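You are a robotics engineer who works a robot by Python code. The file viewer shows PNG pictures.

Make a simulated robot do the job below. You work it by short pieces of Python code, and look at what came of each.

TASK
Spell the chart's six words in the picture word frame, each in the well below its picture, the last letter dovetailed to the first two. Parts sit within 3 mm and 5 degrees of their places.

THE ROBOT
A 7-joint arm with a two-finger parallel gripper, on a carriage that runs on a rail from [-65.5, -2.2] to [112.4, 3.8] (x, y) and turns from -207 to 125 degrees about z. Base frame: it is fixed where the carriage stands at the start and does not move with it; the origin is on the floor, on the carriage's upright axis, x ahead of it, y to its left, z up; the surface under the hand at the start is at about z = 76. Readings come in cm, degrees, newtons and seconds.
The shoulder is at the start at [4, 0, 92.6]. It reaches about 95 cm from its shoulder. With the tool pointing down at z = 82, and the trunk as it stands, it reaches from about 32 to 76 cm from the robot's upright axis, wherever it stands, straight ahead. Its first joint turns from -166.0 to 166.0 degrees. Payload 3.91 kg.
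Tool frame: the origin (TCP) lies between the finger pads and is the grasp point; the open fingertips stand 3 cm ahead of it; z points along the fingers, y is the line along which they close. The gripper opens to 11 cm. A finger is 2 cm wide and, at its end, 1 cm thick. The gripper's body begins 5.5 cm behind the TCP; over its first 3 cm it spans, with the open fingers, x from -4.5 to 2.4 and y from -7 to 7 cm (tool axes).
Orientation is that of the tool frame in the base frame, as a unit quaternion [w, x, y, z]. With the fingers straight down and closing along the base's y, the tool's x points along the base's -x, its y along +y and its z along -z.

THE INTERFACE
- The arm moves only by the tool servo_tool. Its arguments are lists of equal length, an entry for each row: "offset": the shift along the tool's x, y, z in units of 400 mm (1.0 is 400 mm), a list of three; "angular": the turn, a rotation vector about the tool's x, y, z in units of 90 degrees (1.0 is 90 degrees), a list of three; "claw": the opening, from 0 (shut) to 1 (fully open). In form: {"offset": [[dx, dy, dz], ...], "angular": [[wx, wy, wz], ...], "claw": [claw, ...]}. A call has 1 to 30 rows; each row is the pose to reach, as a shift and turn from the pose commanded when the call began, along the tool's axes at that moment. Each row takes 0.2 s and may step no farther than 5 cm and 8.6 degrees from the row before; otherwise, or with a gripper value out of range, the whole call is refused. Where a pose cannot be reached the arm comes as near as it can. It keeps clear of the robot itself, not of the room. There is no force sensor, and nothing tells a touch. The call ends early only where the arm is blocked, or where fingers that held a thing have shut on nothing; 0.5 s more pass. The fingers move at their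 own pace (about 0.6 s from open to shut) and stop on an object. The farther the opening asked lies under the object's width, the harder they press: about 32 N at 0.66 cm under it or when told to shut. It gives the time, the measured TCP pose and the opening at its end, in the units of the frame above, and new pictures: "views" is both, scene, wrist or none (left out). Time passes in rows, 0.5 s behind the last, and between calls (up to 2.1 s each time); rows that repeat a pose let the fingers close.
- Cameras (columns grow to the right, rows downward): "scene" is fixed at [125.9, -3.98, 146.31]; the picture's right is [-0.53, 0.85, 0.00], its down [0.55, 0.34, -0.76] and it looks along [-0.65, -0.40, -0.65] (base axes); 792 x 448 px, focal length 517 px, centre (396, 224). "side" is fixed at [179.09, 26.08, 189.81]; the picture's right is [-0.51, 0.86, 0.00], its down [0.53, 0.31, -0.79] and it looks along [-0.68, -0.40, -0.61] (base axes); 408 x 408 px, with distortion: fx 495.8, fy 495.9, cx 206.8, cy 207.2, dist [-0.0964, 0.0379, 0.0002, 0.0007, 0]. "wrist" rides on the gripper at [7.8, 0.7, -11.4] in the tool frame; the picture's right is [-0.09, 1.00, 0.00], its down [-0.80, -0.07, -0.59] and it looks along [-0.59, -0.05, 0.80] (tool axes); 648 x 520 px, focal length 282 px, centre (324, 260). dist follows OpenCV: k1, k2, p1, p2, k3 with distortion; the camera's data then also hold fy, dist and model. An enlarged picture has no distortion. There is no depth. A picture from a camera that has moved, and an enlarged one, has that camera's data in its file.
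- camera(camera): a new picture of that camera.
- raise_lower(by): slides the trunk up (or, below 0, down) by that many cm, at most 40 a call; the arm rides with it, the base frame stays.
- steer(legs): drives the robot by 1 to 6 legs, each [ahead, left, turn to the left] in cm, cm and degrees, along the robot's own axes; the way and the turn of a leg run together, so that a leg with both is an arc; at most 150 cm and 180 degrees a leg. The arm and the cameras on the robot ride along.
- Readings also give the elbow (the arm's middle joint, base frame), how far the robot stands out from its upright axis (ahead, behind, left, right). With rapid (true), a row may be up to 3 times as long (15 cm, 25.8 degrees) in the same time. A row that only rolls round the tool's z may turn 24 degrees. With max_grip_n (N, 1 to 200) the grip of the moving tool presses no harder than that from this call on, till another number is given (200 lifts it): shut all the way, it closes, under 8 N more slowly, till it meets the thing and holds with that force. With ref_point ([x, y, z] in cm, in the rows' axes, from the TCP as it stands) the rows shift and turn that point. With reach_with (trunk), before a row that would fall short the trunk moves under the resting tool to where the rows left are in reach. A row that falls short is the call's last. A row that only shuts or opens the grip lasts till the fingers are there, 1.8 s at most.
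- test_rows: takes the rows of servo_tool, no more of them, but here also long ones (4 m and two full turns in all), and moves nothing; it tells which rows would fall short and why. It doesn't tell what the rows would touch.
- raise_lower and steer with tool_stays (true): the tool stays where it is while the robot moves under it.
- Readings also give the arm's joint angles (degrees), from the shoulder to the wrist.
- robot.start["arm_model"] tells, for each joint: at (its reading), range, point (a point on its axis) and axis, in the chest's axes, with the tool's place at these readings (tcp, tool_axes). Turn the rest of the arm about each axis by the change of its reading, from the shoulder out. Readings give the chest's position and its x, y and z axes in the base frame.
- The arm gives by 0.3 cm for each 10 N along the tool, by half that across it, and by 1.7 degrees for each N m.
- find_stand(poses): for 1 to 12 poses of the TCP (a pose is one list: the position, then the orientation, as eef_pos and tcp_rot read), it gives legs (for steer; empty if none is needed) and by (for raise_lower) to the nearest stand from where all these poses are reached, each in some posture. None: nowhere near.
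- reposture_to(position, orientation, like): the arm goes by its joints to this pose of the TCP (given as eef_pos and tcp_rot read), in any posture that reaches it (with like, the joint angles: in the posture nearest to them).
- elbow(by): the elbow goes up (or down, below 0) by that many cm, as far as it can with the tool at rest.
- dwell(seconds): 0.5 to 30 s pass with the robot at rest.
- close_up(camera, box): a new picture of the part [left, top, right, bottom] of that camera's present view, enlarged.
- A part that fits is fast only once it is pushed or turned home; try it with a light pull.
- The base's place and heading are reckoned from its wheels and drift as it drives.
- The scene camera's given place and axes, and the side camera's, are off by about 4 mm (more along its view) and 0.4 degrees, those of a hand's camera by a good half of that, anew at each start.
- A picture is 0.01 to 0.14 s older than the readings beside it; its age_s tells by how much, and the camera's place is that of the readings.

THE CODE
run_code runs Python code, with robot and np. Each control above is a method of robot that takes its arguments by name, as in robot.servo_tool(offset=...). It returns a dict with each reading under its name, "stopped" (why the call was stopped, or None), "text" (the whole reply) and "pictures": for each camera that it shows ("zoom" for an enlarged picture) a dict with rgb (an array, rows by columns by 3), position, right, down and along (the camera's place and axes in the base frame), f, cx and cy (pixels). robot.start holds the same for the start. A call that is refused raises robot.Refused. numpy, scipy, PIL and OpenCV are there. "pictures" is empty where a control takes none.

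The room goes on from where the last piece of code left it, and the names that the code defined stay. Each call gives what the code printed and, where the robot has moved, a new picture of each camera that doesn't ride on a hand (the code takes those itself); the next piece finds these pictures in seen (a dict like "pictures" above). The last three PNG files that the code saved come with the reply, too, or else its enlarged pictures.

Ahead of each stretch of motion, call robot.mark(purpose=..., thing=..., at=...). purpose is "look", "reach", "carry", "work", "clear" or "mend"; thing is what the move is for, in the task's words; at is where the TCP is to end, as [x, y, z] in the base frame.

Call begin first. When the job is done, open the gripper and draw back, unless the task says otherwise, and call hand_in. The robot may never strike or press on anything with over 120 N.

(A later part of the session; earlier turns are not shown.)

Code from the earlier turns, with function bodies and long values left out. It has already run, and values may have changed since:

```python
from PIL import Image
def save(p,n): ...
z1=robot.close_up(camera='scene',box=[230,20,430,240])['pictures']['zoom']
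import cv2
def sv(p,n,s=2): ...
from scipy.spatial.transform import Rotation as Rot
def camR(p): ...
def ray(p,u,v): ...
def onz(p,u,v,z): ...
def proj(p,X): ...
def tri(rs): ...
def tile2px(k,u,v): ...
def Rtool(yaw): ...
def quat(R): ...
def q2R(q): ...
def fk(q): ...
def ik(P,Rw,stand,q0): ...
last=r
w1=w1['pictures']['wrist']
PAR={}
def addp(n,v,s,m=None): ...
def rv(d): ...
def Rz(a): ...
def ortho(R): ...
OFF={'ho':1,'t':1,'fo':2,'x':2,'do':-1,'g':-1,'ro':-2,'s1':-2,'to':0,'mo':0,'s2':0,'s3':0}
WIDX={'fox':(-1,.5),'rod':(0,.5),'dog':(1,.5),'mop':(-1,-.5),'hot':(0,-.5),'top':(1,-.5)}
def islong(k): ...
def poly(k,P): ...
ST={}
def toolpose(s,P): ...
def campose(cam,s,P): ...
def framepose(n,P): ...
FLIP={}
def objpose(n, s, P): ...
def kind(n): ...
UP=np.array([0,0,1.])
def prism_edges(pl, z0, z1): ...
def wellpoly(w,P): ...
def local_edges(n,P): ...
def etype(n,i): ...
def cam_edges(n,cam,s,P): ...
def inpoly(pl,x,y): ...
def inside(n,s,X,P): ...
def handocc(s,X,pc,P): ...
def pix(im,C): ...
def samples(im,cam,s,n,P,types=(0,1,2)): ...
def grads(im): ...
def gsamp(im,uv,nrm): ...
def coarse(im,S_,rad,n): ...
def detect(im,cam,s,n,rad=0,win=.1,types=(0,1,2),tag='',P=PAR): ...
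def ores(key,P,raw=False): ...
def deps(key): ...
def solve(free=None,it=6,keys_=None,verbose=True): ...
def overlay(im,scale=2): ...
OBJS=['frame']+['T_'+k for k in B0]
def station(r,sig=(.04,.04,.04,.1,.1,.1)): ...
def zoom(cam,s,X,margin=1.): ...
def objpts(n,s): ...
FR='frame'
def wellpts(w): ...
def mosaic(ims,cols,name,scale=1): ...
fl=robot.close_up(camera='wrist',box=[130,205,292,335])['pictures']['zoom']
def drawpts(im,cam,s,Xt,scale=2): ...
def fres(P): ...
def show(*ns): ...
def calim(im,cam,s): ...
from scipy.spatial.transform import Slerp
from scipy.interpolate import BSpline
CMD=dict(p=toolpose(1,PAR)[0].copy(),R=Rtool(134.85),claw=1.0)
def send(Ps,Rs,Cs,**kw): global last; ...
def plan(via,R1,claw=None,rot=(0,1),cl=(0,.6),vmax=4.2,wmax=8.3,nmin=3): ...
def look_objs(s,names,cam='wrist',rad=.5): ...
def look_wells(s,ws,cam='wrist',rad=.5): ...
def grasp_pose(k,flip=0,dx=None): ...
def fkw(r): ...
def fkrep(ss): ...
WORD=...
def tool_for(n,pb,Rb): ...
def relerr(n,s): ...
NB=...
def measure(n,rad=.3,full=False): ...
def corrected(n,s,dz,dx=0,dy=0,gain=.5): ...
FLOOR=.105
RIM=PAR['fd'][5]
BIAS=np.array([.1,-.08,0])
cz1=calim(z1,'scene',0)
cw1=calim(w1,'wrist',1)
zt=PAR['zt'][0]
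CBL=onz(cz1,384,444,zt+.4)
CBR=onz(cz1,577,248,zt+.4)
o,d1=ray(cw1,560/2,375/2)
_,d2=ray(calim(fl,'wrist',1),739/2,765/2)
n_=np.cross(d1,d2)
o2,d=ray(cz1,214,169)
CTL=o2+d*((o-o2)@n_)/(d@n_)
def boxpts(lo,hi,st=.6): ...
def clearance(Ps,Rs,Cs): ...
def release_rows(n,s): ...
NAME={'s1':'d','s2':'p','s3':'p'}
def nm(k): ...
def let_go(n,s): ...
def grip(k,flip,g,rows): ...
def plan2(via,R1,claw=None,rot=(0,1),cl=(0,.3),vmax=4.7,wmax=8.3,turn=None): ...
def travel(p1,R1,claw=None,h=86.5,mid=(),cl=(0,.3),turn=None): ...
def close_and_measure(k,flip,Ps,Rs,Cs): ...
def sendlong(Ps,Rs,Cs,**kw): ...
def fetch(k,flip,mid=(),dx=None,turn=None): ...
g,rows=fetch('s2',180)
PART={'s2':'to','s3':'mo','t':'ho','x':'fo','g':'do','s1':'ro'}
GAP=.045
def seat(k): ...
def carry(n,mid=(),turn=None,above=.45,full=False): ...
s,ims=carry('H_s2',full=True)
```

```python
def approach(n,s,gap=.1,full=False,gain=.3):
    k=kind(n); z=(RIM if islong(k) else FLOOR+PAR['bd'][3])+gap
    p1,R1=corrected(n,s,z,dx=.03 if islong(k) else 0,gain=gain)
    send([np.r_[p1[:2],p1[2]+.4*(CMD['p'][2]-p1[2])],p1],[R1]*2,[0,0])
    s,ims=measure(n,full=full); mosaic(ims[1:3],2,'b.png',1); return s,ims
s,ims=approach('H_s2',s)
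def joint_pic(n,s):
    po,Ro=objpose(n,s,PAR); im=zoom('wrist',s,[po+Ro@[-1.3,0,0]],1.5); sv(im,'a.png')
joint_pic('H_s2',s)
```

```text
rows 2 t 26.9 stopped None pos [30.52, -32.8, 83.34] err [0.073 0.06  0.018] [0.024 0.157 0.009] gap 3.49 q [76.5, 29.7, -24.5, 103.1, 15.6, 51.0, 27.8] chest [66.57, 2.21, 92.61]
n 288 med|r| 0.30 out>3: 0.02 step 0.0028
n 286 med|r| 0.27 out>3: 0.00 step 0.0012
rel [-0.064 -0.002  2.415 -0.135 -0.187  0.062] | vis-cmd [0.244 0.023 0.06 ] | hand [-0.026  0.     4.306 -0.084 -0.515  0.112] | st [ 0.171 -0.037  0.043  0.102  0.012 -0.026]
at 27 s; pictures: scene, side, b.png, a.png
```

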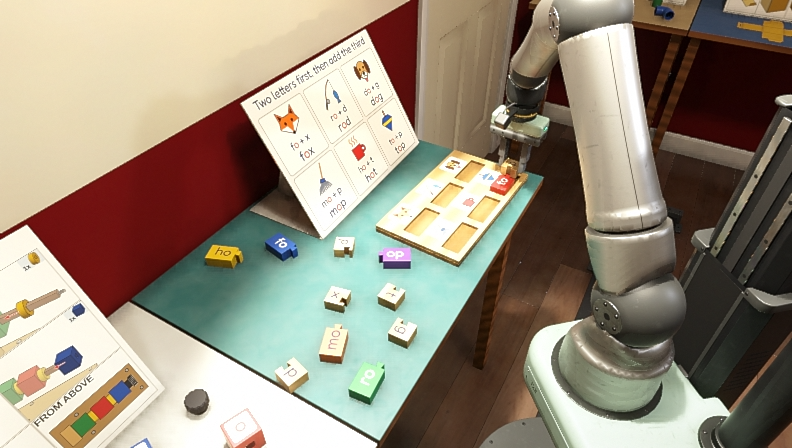

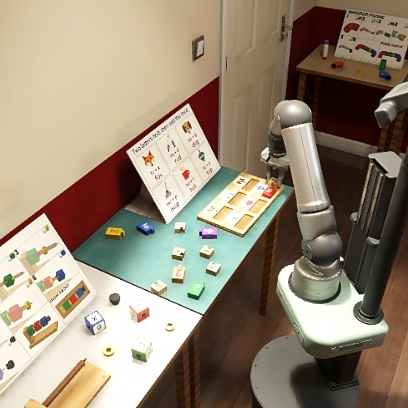

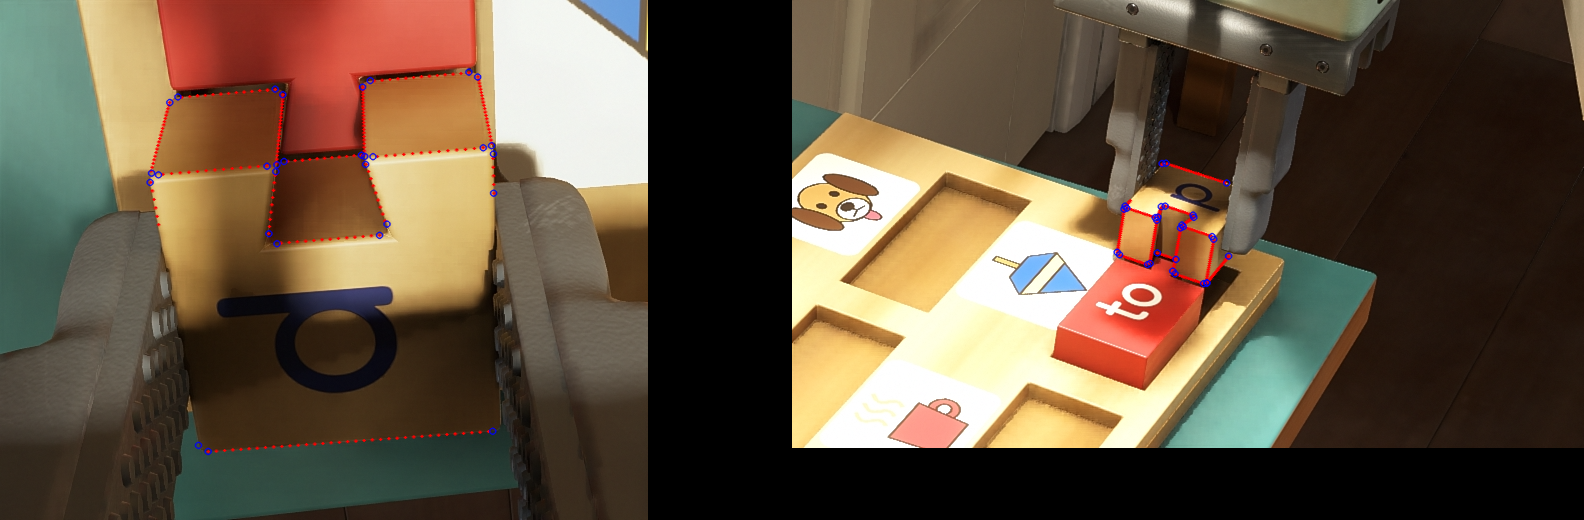

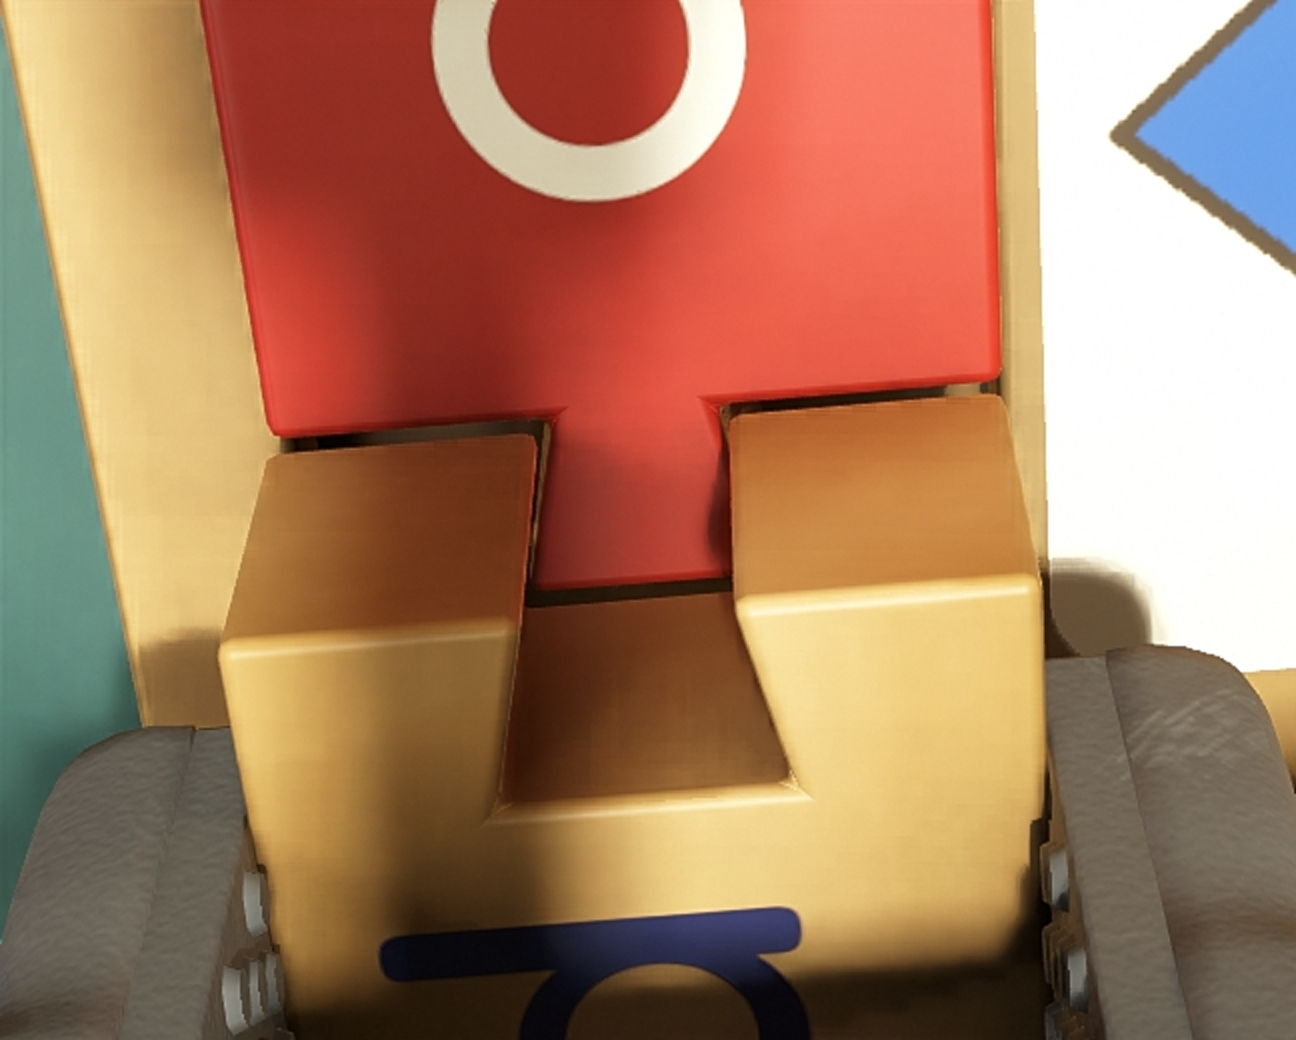

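```python
def lower(n,s,zs,dxs=None,gain=0,full=False):
    dxs=[0]*len(zs) if dxs is None else dxs
    rows=[corrected(n,s,z,dx,gain=gain) for z,dx in zip(zs,dxs)]
    send([r[0] for r in rows],[r[1] for r in rows],[0]*len(rows))
    s,ims=measure(n,full=full); mosaic(ims[1:3],2,'b.png',1); return s,ims
s,ims=lower('H_s2',s,[2.38,2.2,1.9])
joint_pic('H_s2',s)
```

```text
rows 3 t 27.7 stopped None pos [30.48, -32.76, 82.98] err [0.098 0.101 0.172] [0.138 0.156 0.009] gap 3.49 q [76.6, 30.2, -24.3, 103.1, 15.8, 50.5, 27.6] chest [66.55, 2.19, 92.61]
n 350 med|r| 0.32 out>3: 0.01 step 0.0010
n 342 med|r| 0.28 out>3: 0.00 step 0.0012
rel [ 0.037  0.049  1.851 -0.177 -0.18   0.137] | vis-cmd [ 0.207 -0.03   0.014] | hand [-0.029  0.     4.309 -0.081 -0.556  0.111] | st [ 0.109 -0.131 -0.158  0.025 -0.036  0.047]
at 28 s; pictures: scene, side, b.png, a.png
```

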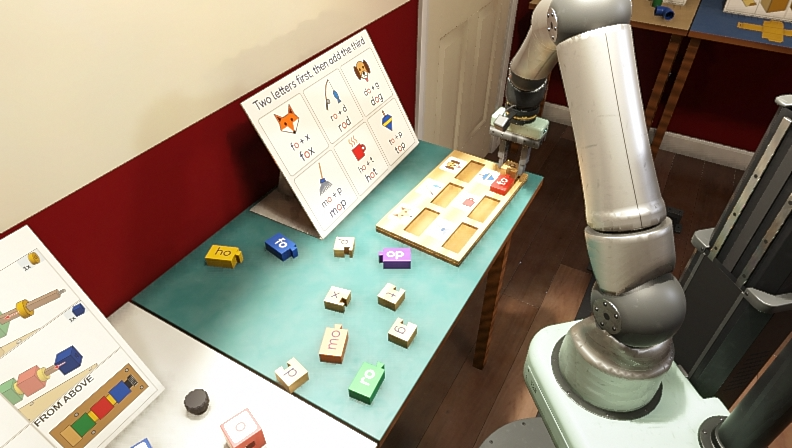

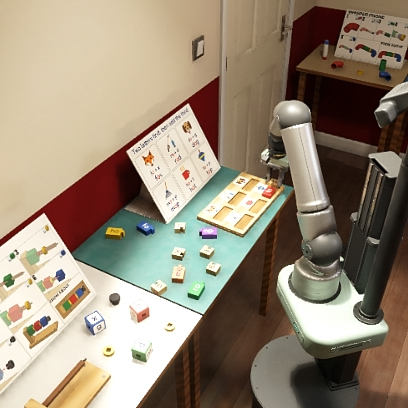

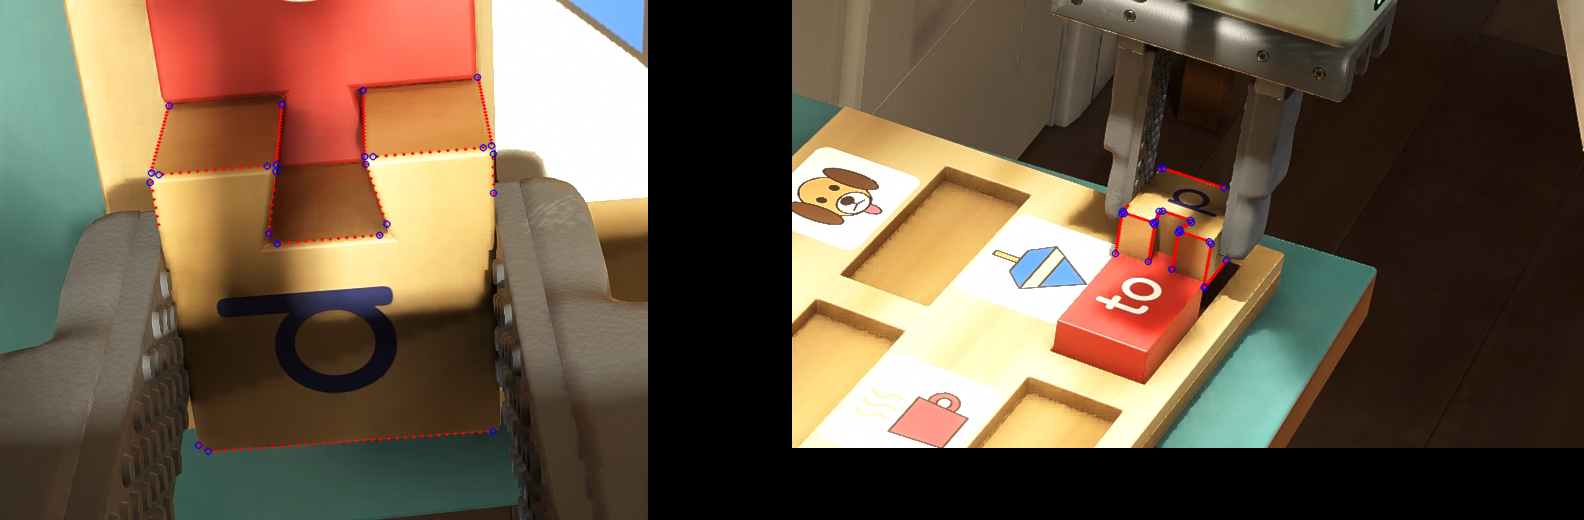

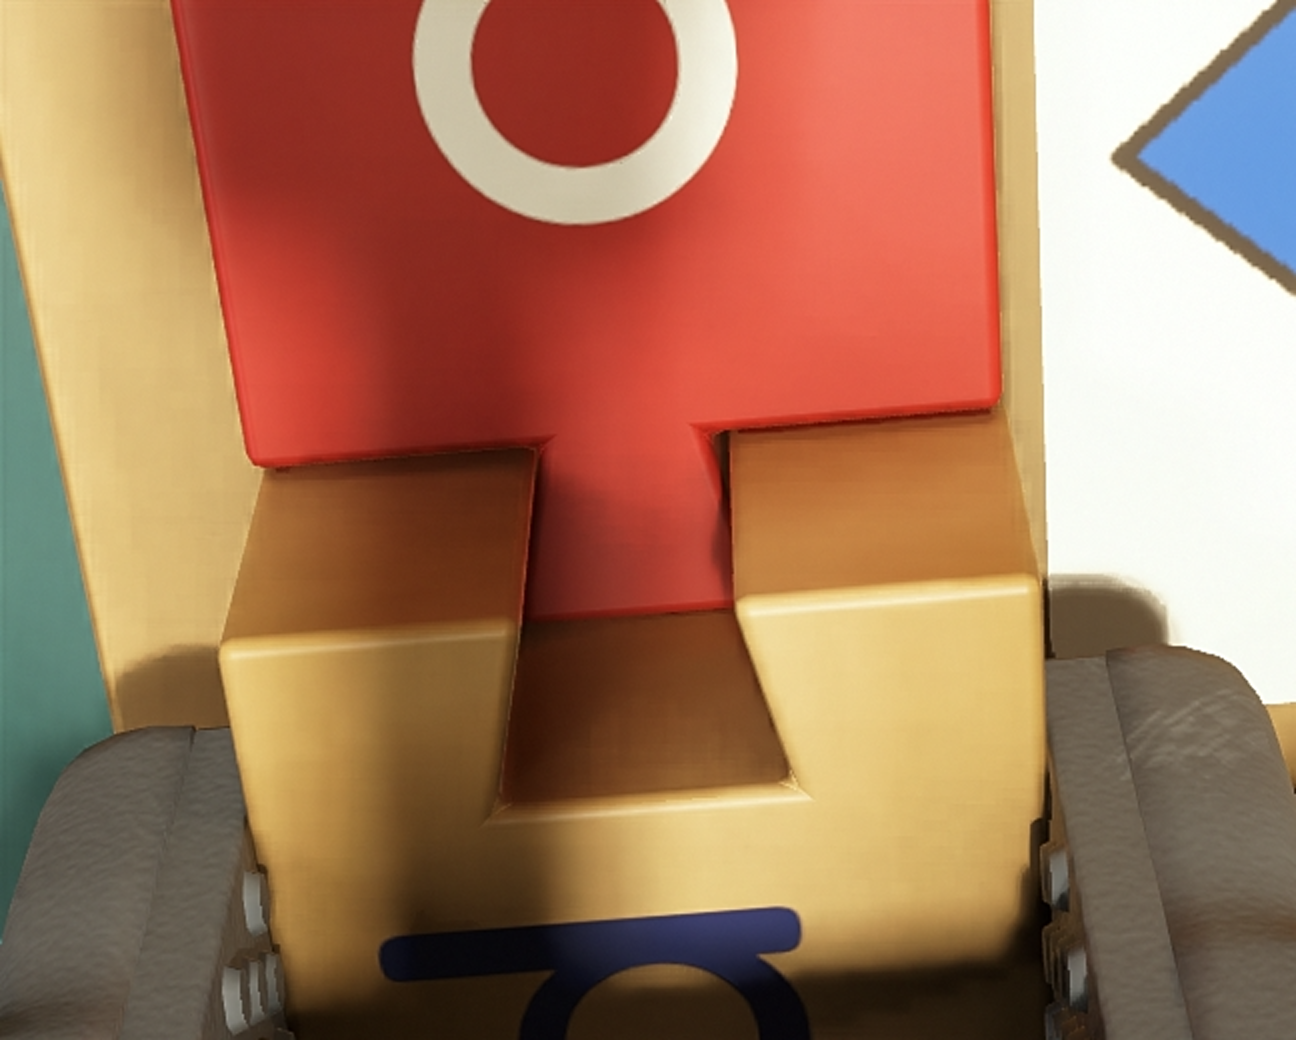

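```python
def wellrel(k,p):
    i,j=WIDX[WORD[k]]; po,Ro=framepose(FR,PAR); return Ro.T@(p-po)-[i*PAR['fd'][2],j*PAR['fd'][3],0]
def home(n,s):
    k=kind(n); dy=-wellrel(k,seat(k)[0])[1]*.8; z0=relerr(n,s)[2]
    zs=[z for z in (1.45,1.0,.7,.35) if z<z0-.15]+[FLOOR-.05]
    rows=[corrected(n,s,z,0,dy,gain=0) for z in zs]
    send([r[0] for r in rows],[r[1] for r in rows],[0]*len(rows))
    s,ims=measure(n); mosaic(ims[1:3],2,'b.png',1); return s,ims
robot.mark(purpose='work',thing='"p" block',at=tool_for('H_s2',seat('s2')[0]+UP*FLOOR,seat('s2')[1])[0].tolist())
s,ims=home('H_s2',s); print(relerr('W_to',s))
```

```text
rows 5 t 29.0 stopped None pos [30.56, -32.78, 81.1] err [0.139 0.017 0.088] [ 0.139  0.156 -0.105] gap 3.49 q [76.9, 31.7, -23.9, 104.0, 16.7, 48.3, 27.0] chest [66.55, 2.21, 92.61]
n 390 med|r| 0.30 out>3: 0.02 step 0.0015
n 388 med|r| 0.30 out>3: 0.01 step 0.0012
rel [-0.05   0.043  0.174 -0.125 -0.187 -0.071] | vis-cmd [ 0.257 -0.085  0.131] | hand [-0.025  0.001  4.307 -0.085 -0.473  0.088] | st [ 0.118 -0.102  0.043 -0.022  0.056 -0.069]
[-0.025  0.031  0.098 -0.     0.016 -0.206]
at 29 s; pictures: scene, side, b.png
```

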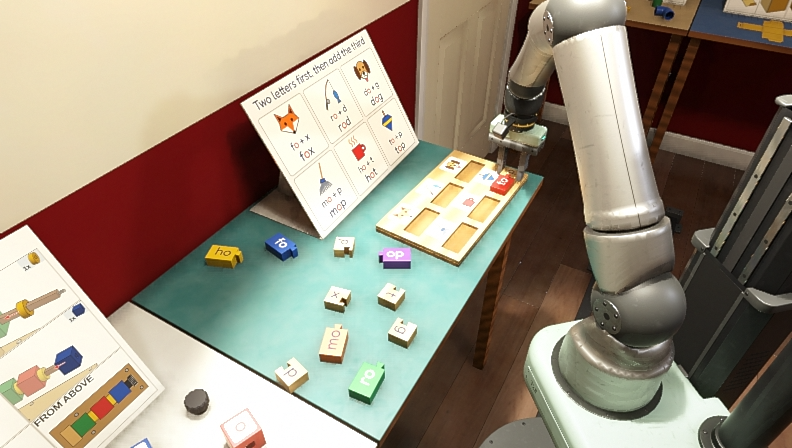

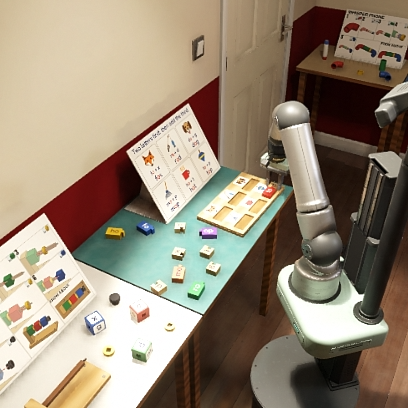

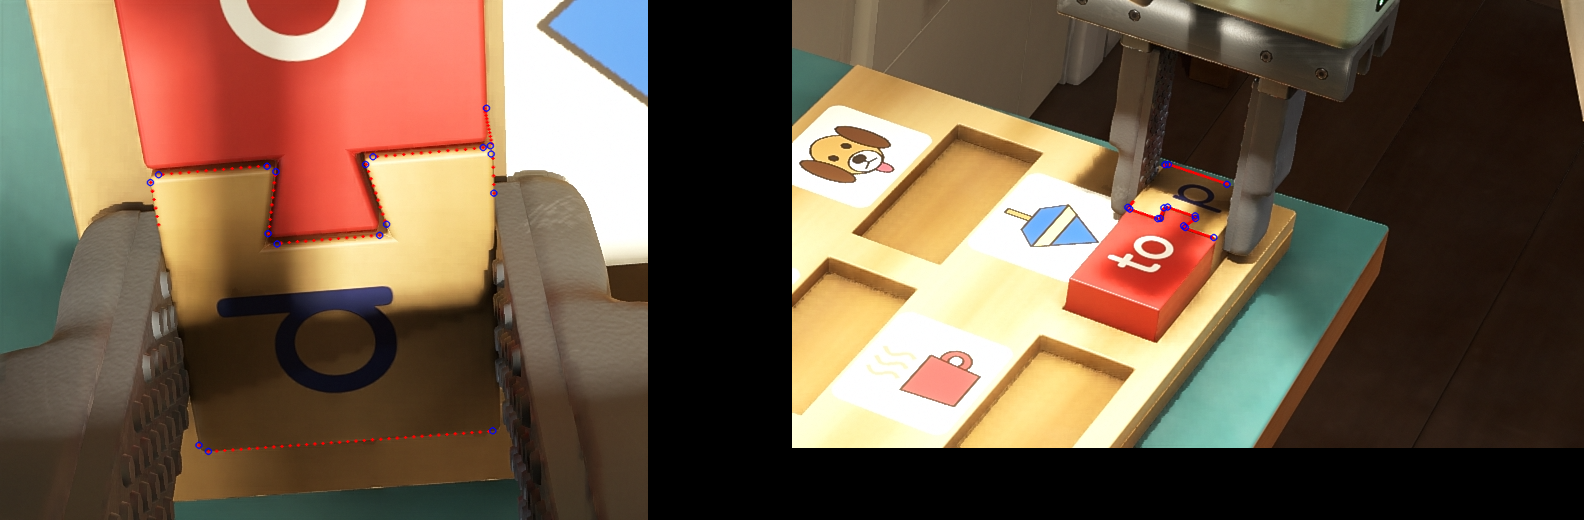

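```python
send([CMD['p']-UP*.35],[CMD['R']],[0])
s,ims=measure('H_s2'); print(relerr('W_to',s)); mosaic(ims[1:3],2,'b.png',1)
im=zoom('scene',s,[[60.9,-30.5,76.6]],2.)
po,Ro=framepose(FR,PAR); pc,Rc=campose('scene',s,PAR); I=cv2.resize(im['rgb'],None,fx=2,fy=2,interpolation=cv2.INTER_CUBIC)
for z in (0,1.0,1.73):
    for y in (0,1,2):
        q=pix(im,(po+Ro@[-PAR['fo'][0],PAR['fo'][1]+y,z]-pc)@Rc); cv2.circle(I,tuple(int(x) for x in q*2),1,(255,0,0),-1)
Image.fromarray(I[250:650,500:1100]).resize((900,600)).save('a.png')
```

```text
rows 1 t 29.4 stopped None pos [30.45, -32.87, 81.0] err [ 0.029 -0.073  0.338] [ 0.024  0.157 -0.106] gap 3.49 q [76.9, 31.8, -23.8, 104.0, 16.8, 48.0, 26.9] chest [66.6, 2.23, 92.63]
n 432 med|r| 0.31 out>3: 0.01 step 0.0025
n 434 med|r| 0.30 out>3: 0.00 step 0.0020
rel [-0.025  0.05   0.058  0.017 -0.172  0.023] | vis-cmd [ 0.23  -0.082  0.363] | hand [-0.023  0.001  4.304 -0.077 -0.412  0.085] | st [ 0.2   -0.008  0.025 -0.056  0.104  0.023]
[-0.021  0.031  0.102 -0.001  0.016 -0.202]
at 29 s; pictures: scene, side, b.png, a.png
```

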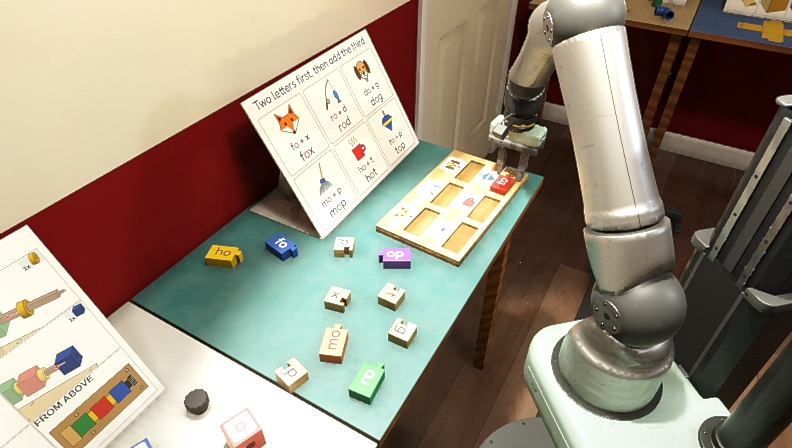

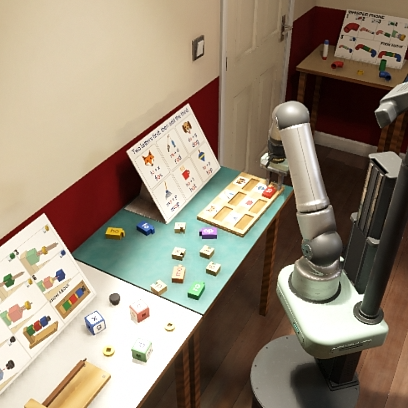

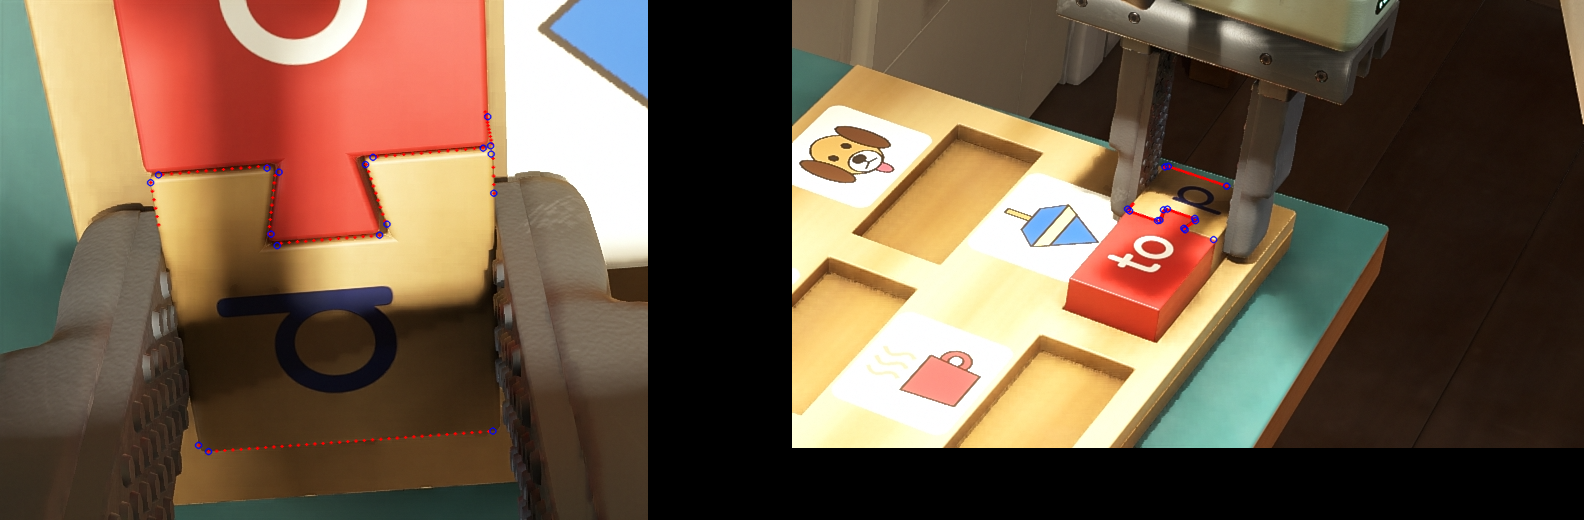

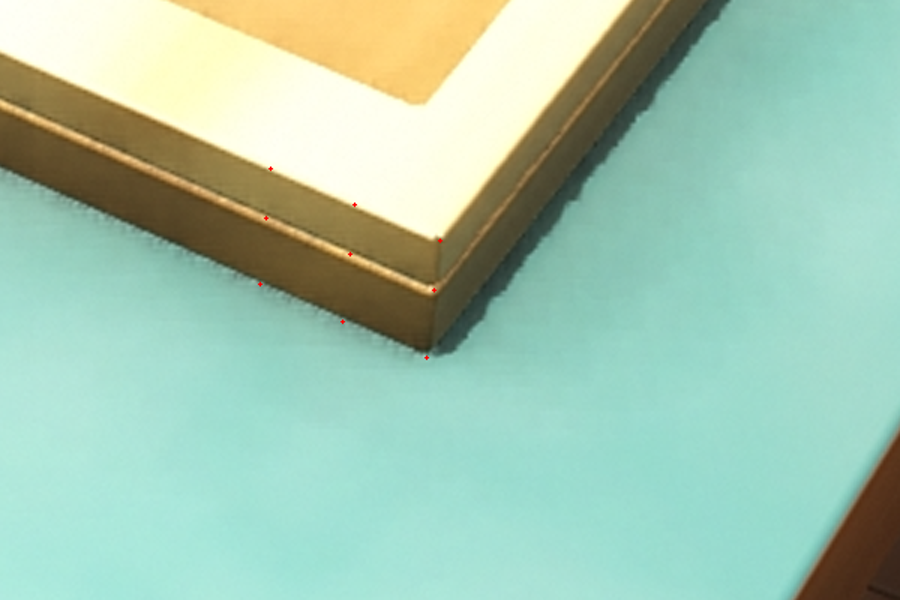

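```python
def let_go(n,s):
    robot.mark(purpose='clear',thing=nm(kind(n)),at=toolpose(s,PAR)[0].tolist())
    dz=max(0,(toolpose(s,PAR)[0]-CMD['p'])[2]-.12)
    send([CMD['p']+UP*dz],[CMD['R']],[.5]); release_rows(n,s)
    assert last['finger_gap']>4.3
    m='W_'+kind(n); s=station(last,(.12,.12,.08,.1,.1,.1)); w=WORD[kind(n)]
    placed=[m for m in OBJS if m[0]=='W' and WORD[kind(m)] in NB[w]]; mine=[m for m in placed if WORD[kind(m)]==w]
    ims=look_objs(s,mine,cam='scene',rad=.2)+look_objs(s,placed,rad=.3)+look_wells(s,NB[w],rad=.3)
    solve(['st%d'%s]+placed)
    for m in mine: print(m,'rel',relerr(m,s))
    return s,ims
s,ims=let_go('H_s2',s); mosaic(ims[1:4:2],2,'c.png',1)
BIAS=np.array([.13,-.03,.05])
g,rows=fetch('do',180)
s,n=grip('do',180,g,rows)
```

```text
rows 1 t 30.2 stopped None pos [30.55, -32.85, 80.84] err [ 0.129 -0.053 -0.065] [0.024 0.157 0.009] gap 5.47 q [76.9, 31.8, -23.8, 104.2, 16.8, 47.8, 27.0] chest [66.56, 2.21, 92.61]
n 210 med|r| 0.56 out>3: 0.02 step 0.0005
W_to rel [-0.019  0.031  0.097 -0.008 -0.008 -0.174]
W_s2 rel [-0.06   0.05   0.086  0.001  0.001 -0.1  ]
chart clearance (np.float64(12.77), 20) rows 21
every row is in reach
rows 22 t 35.5 stopped None pos [66.08, -41.16, 80.07] err [0.158 0.072 0.21 ] [0.156 0.045 0.117] gap 3.5 q [54.9, 19.7, 6.0, 123.8, -3.6, 36.7, -33.7] chest [66.56, 2.2, 92.61]
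n 96 med|r| 0.44 out>3: 0.00 step 0.0165
H_do [ 0.042 -0.007  4.181  0.152  0.411  0.185] +- [0.015 0.009 0.02  0.24  0.224 0.102]
st16 [-0.126 -0.031 -0.114  0.014  0.022 -0.032] +- [0.013 0.01  0.015 0.077 0.076 0.05 ]
vis-cmd [0.033 0.041 0.096]
at 36 s; pictures: scene, side, c.png, b.png
```

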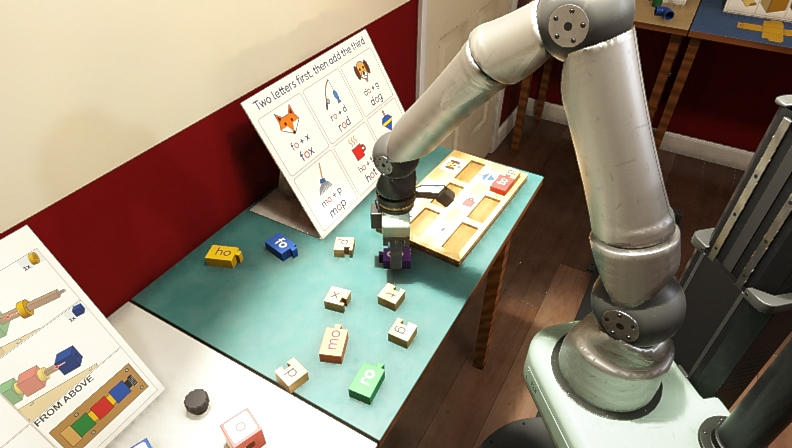

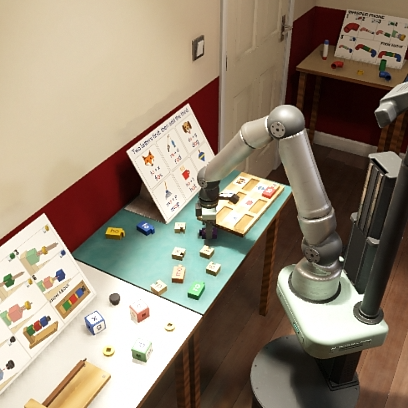

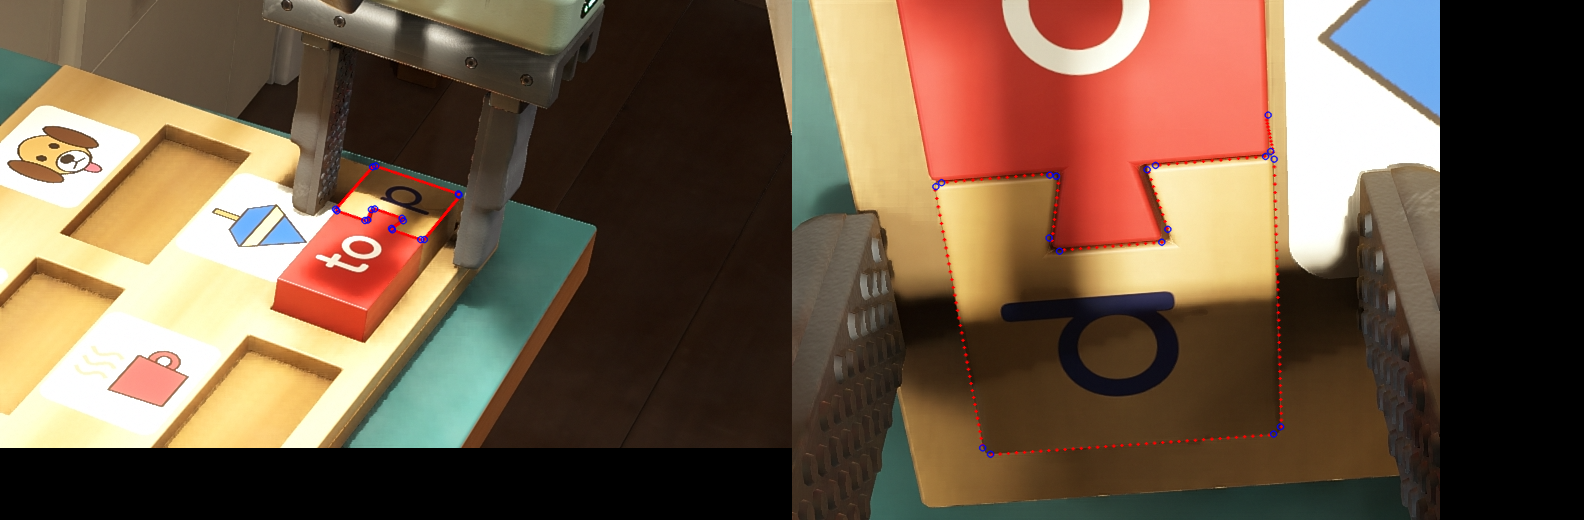

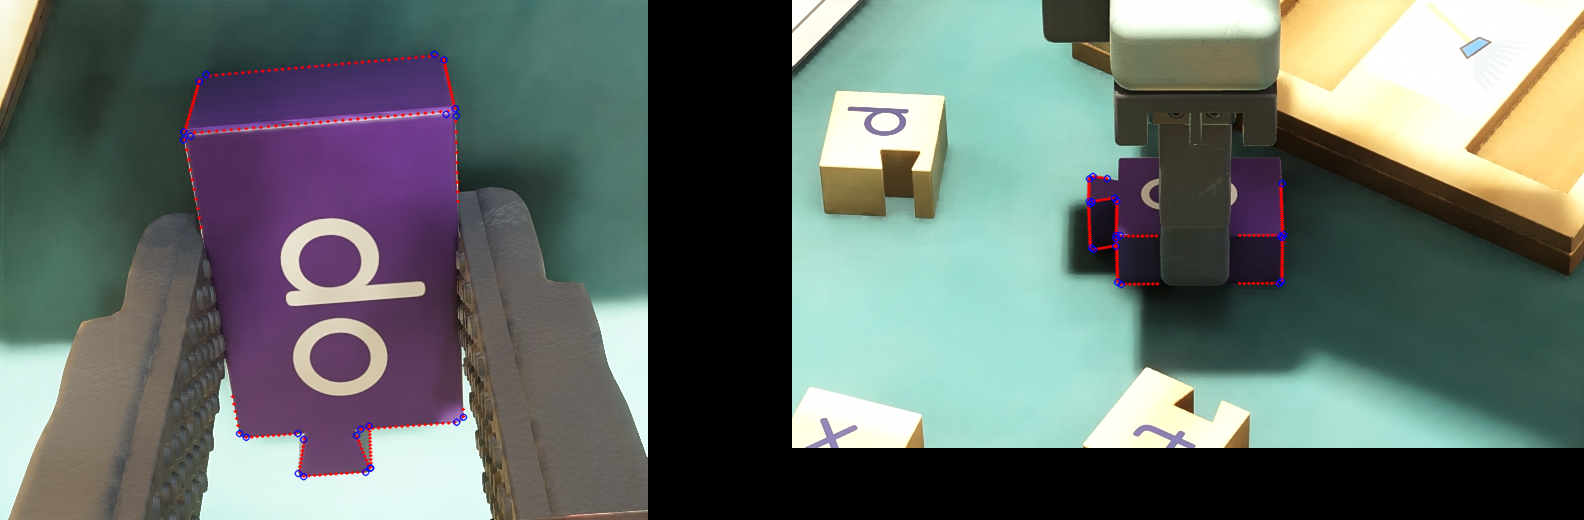

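```python
BIAS=np.array([.18,-.02,.03])
s,ims=carry('H_do',above=.35)
```

```text
chart clearance (np.float64(13.33), 0) rows 20
every row is in reach
rows 20 t 39.9 stopped None pos [34.73, -41.53, 81.91] err [ 0.081  0.116 -0.084] [ 0.147 -0.07   0.128] gap 3.5 q [68.7, 34.4, -22.3, 97.3, 15.7, 51.2, 38.6] chest [66.56, 2.2, 92.66]
n 334 med|r| 0.56 out>3: 0.03 step 0.0025
n 332 med|r| 0.52 out>3: 0.02 step 0.0014
rel [-0.037 -0.061  1.035  0.002 -0.133  0.069] | vis-cmd [ 0.211  0.039 -0.121] | hand [ 0.044 -0.003  4.177  0.073  0.199  0.174] | st [ 0.129 -0.076 -0.036 -0.072 -0.011 -0.071]
at 40 s; pictures: scene, side, b.png
```

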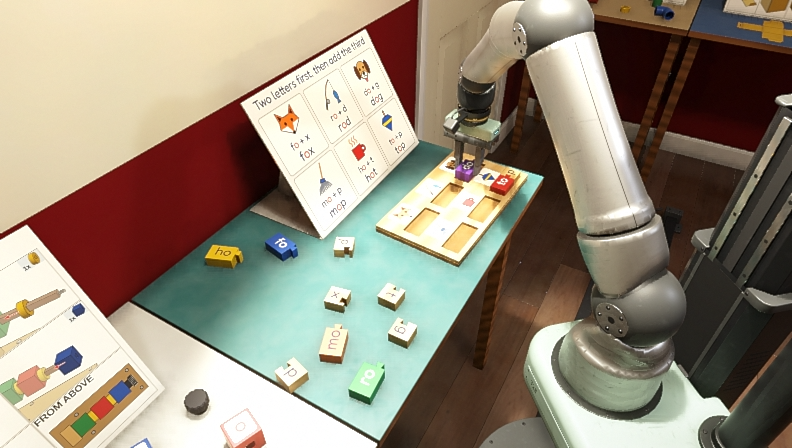

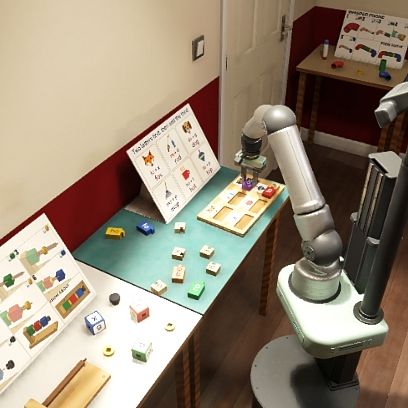

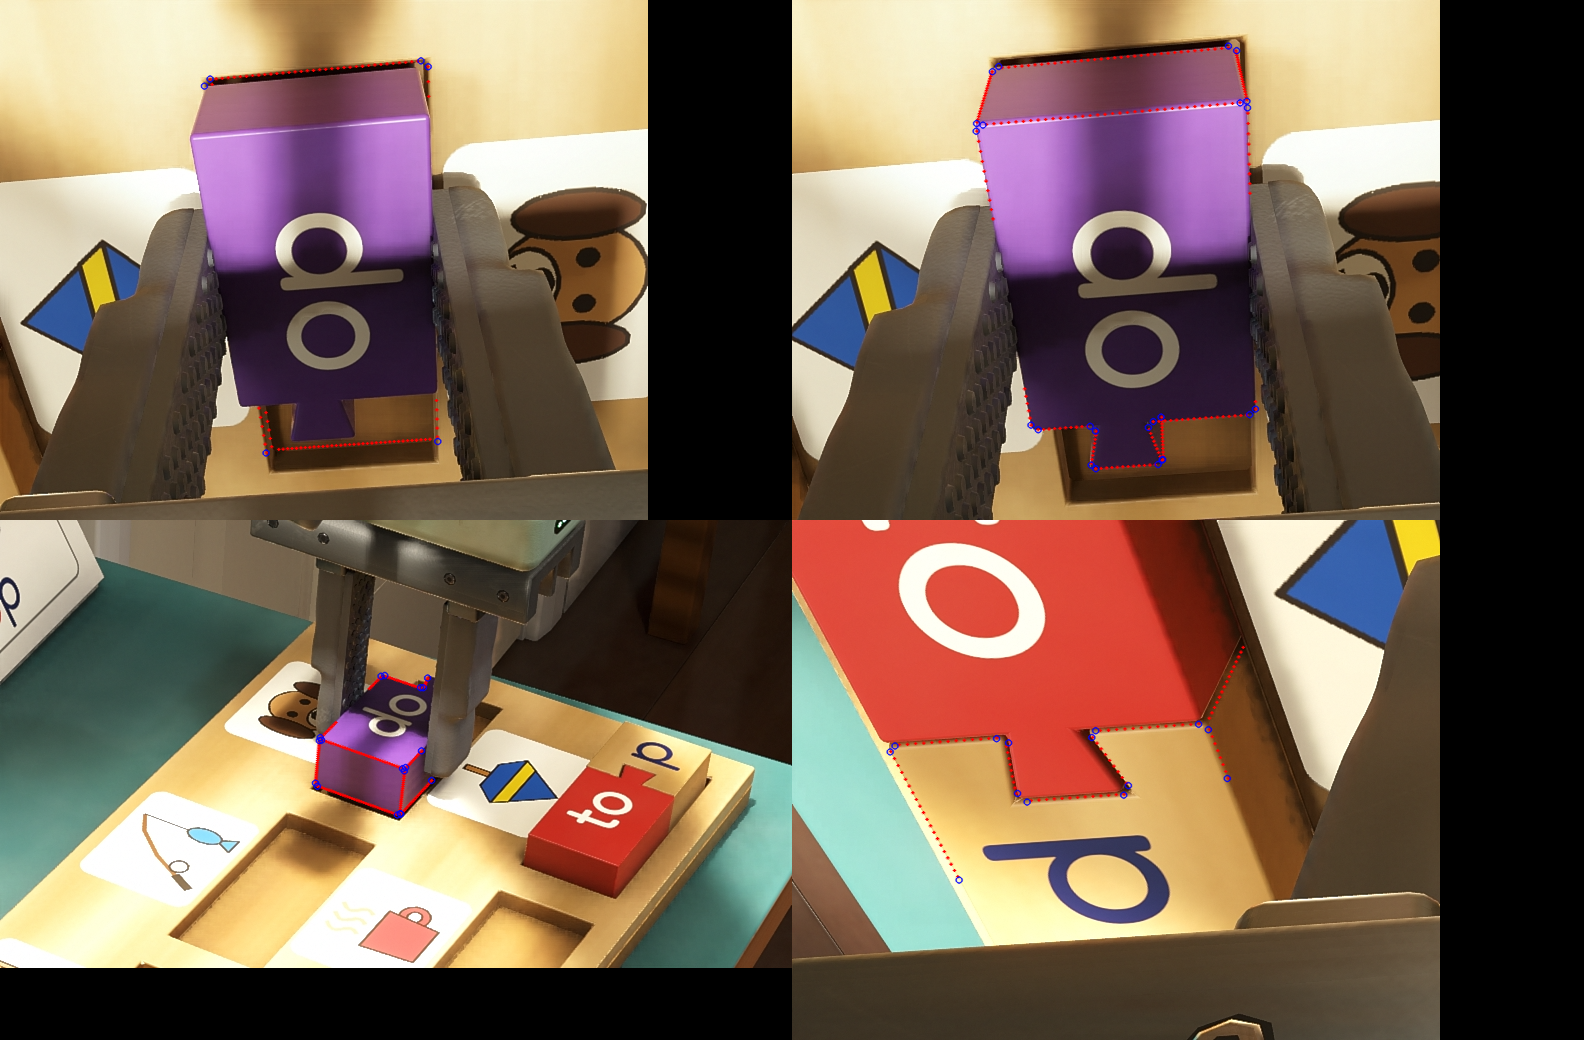

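```python
def seat_long(n,s):
    z0=relerr(n,s)[2]
    return lower(n,s,[max(RIM+.15,(z0+RIM)/2),RIM-.03,.5,.25,.05],[.04,.04,0,-.03,-.03])
s,ims=seat_long('H_do',s)
```

```text
rows 5 t 41.2 stopped None pos [34.63, -41.67, 81.02] err [-0.01   0.037  0.01 ] [ 0.147 -0.07   0.128] gap 3.5 q [68.9, 35.3, -22.0, 97.4, 16.0, 50.3, 38.4] chest [66.56, 2.2, 92.66]
n 406 med|r| 0.57 out>3: 0.02 step 0.0015
n 406 med|r| 0.53 out>3: 0.02 step 0.0008
rel [ 0.018  0.066  0.188  0.033 -0.161  0.096] | vis-cmd [ 0.158 -0.023  0.012] | hand [ 0.047 -0.002  4.172  0.069  0.161  0.163] | st [ 0.168 -0.059  0.002 -0.099 -0.02  -0.055]
at 41 s; pictures: scene, side, b.png
```

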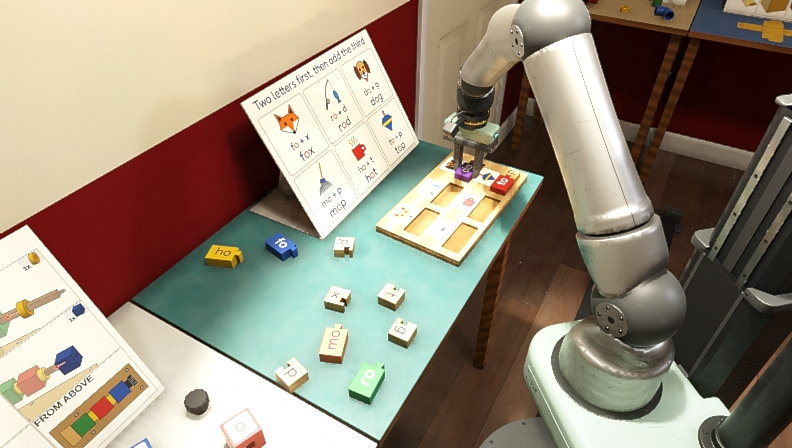

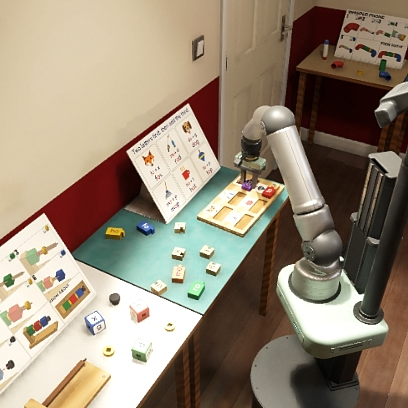

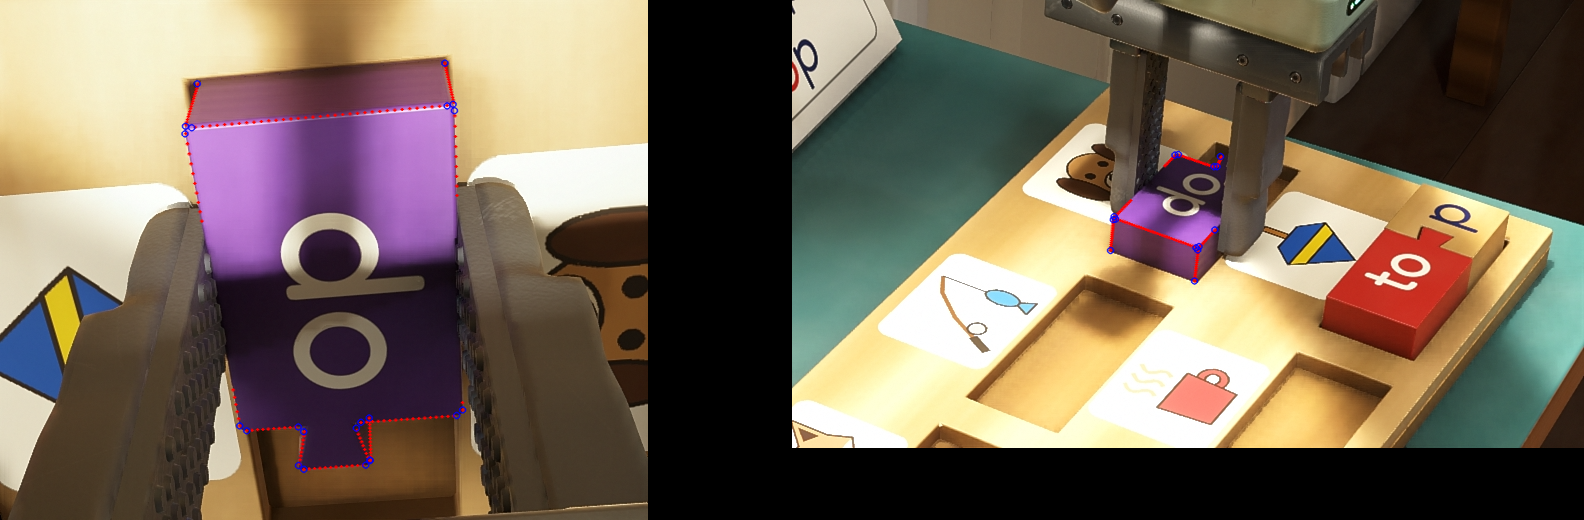

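```python
def let_go(n,s):
    k=kind(n); e=relerr(n,s); assert e[2]<.3
    robot.mark(purpose='clear',thing=nm(k),at=toolpose(s,PAR)[0].tolist())
    dz=max(0,(toolpose(s,PAR)[0]-CMD['p'])[2]-.08) if e[2]<.13 else 0
    if islong(k) and (abs(e[1])>.03 or e[0]>.005 or e[2]>.15):
        p1,R1=corrected(n,s,min(e[2],FLOOR)+dz,min(e[0],-.03),0,gain=0); send([p1,p1],[R1,R1],[0,.5])
    else: send([CMD['p']+UP*dz],[CMD['R']],[.5])
    s=station(last,(.12,.12,.08,.1,.1,.1)); PAR['st%d'%s][:]=PAR['st%d'%(s-1)]
    release_rows(n,s-1); ST[s]['objs']=list(OBJS)
    assert last['finger_gap']>4.3
    w=WORD[k]
    placed=[m for m in OBJS if m[0]=='W' and WORD[kind(m)] in NB[w]]; mine=[m for m in placed if WORD[kind(m)]==w]
    ims=look_objs(s,mine,cam='scene',rad=.2)+look_objs(s,mine+[m for m in placed if m not in mine],rad=.3)+look_wells(s,NB[w],rad=.3)
    solve(['st%d'%s]+placed)
    for m in mine: print(m,'rel',relerr(m,s))
    mosaic([ims[len(mine)-1],ims[2*len(mine)-1]],2,'c.png',1)
    return s,ims
s,ims=let_go('H_do',s)
BIAS_T=np.array([.06,.04,.1]); BIAS_W=np.array([.19,0,-.03])
BIAS=BIAS_T
g,rows=fetch('g',180,turn=1)
```

```text
rows 2 t 41.9 stopped None pos [34.68, -41.68, 80.94] err [-0.009 -0.038  0.013] [ 0.147 -0.07   0.128] gap 5.51 q [68.8, 35.3, -22.0, 97.7, 16.1, 50.0, 38.4] chest [66.56, 2.2, 92.66]
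n 350 med|r| 0.62 out>3: 0.02 step 0.0012
W_do rel [-0.034  0.032  0.103 -0.006  0.004  0.017]
chart clearance (np.float64(12.94), 0) rows 28
would fall short: row 13, 14 (row 13: joint 6, 7 at its end (1 is at the shoulder); short by 0.5 cm and 35.0 degrees; another posture of the arm reaches the last pose; with reach_with the robot looks for a place from which the rows are in reach)
Traceback (most recent call last):
  File "code28", line 22, in <module>
    g,rows=fetch('g',180,turn=1)
           ~~~~~^^^^^^^^^^^^^^^^
  File "code19", line 38, in fetch
    t=send(*[r[::-1][::2][::-1] for r in rows],test=True); print(t['text']); assert 'every row' in t['text']
                                                                                    ^^^^^^^^^^^^^^^^^^^^^^^^
AssertionError
at 42 s; pictures: scene, side, c.png
```

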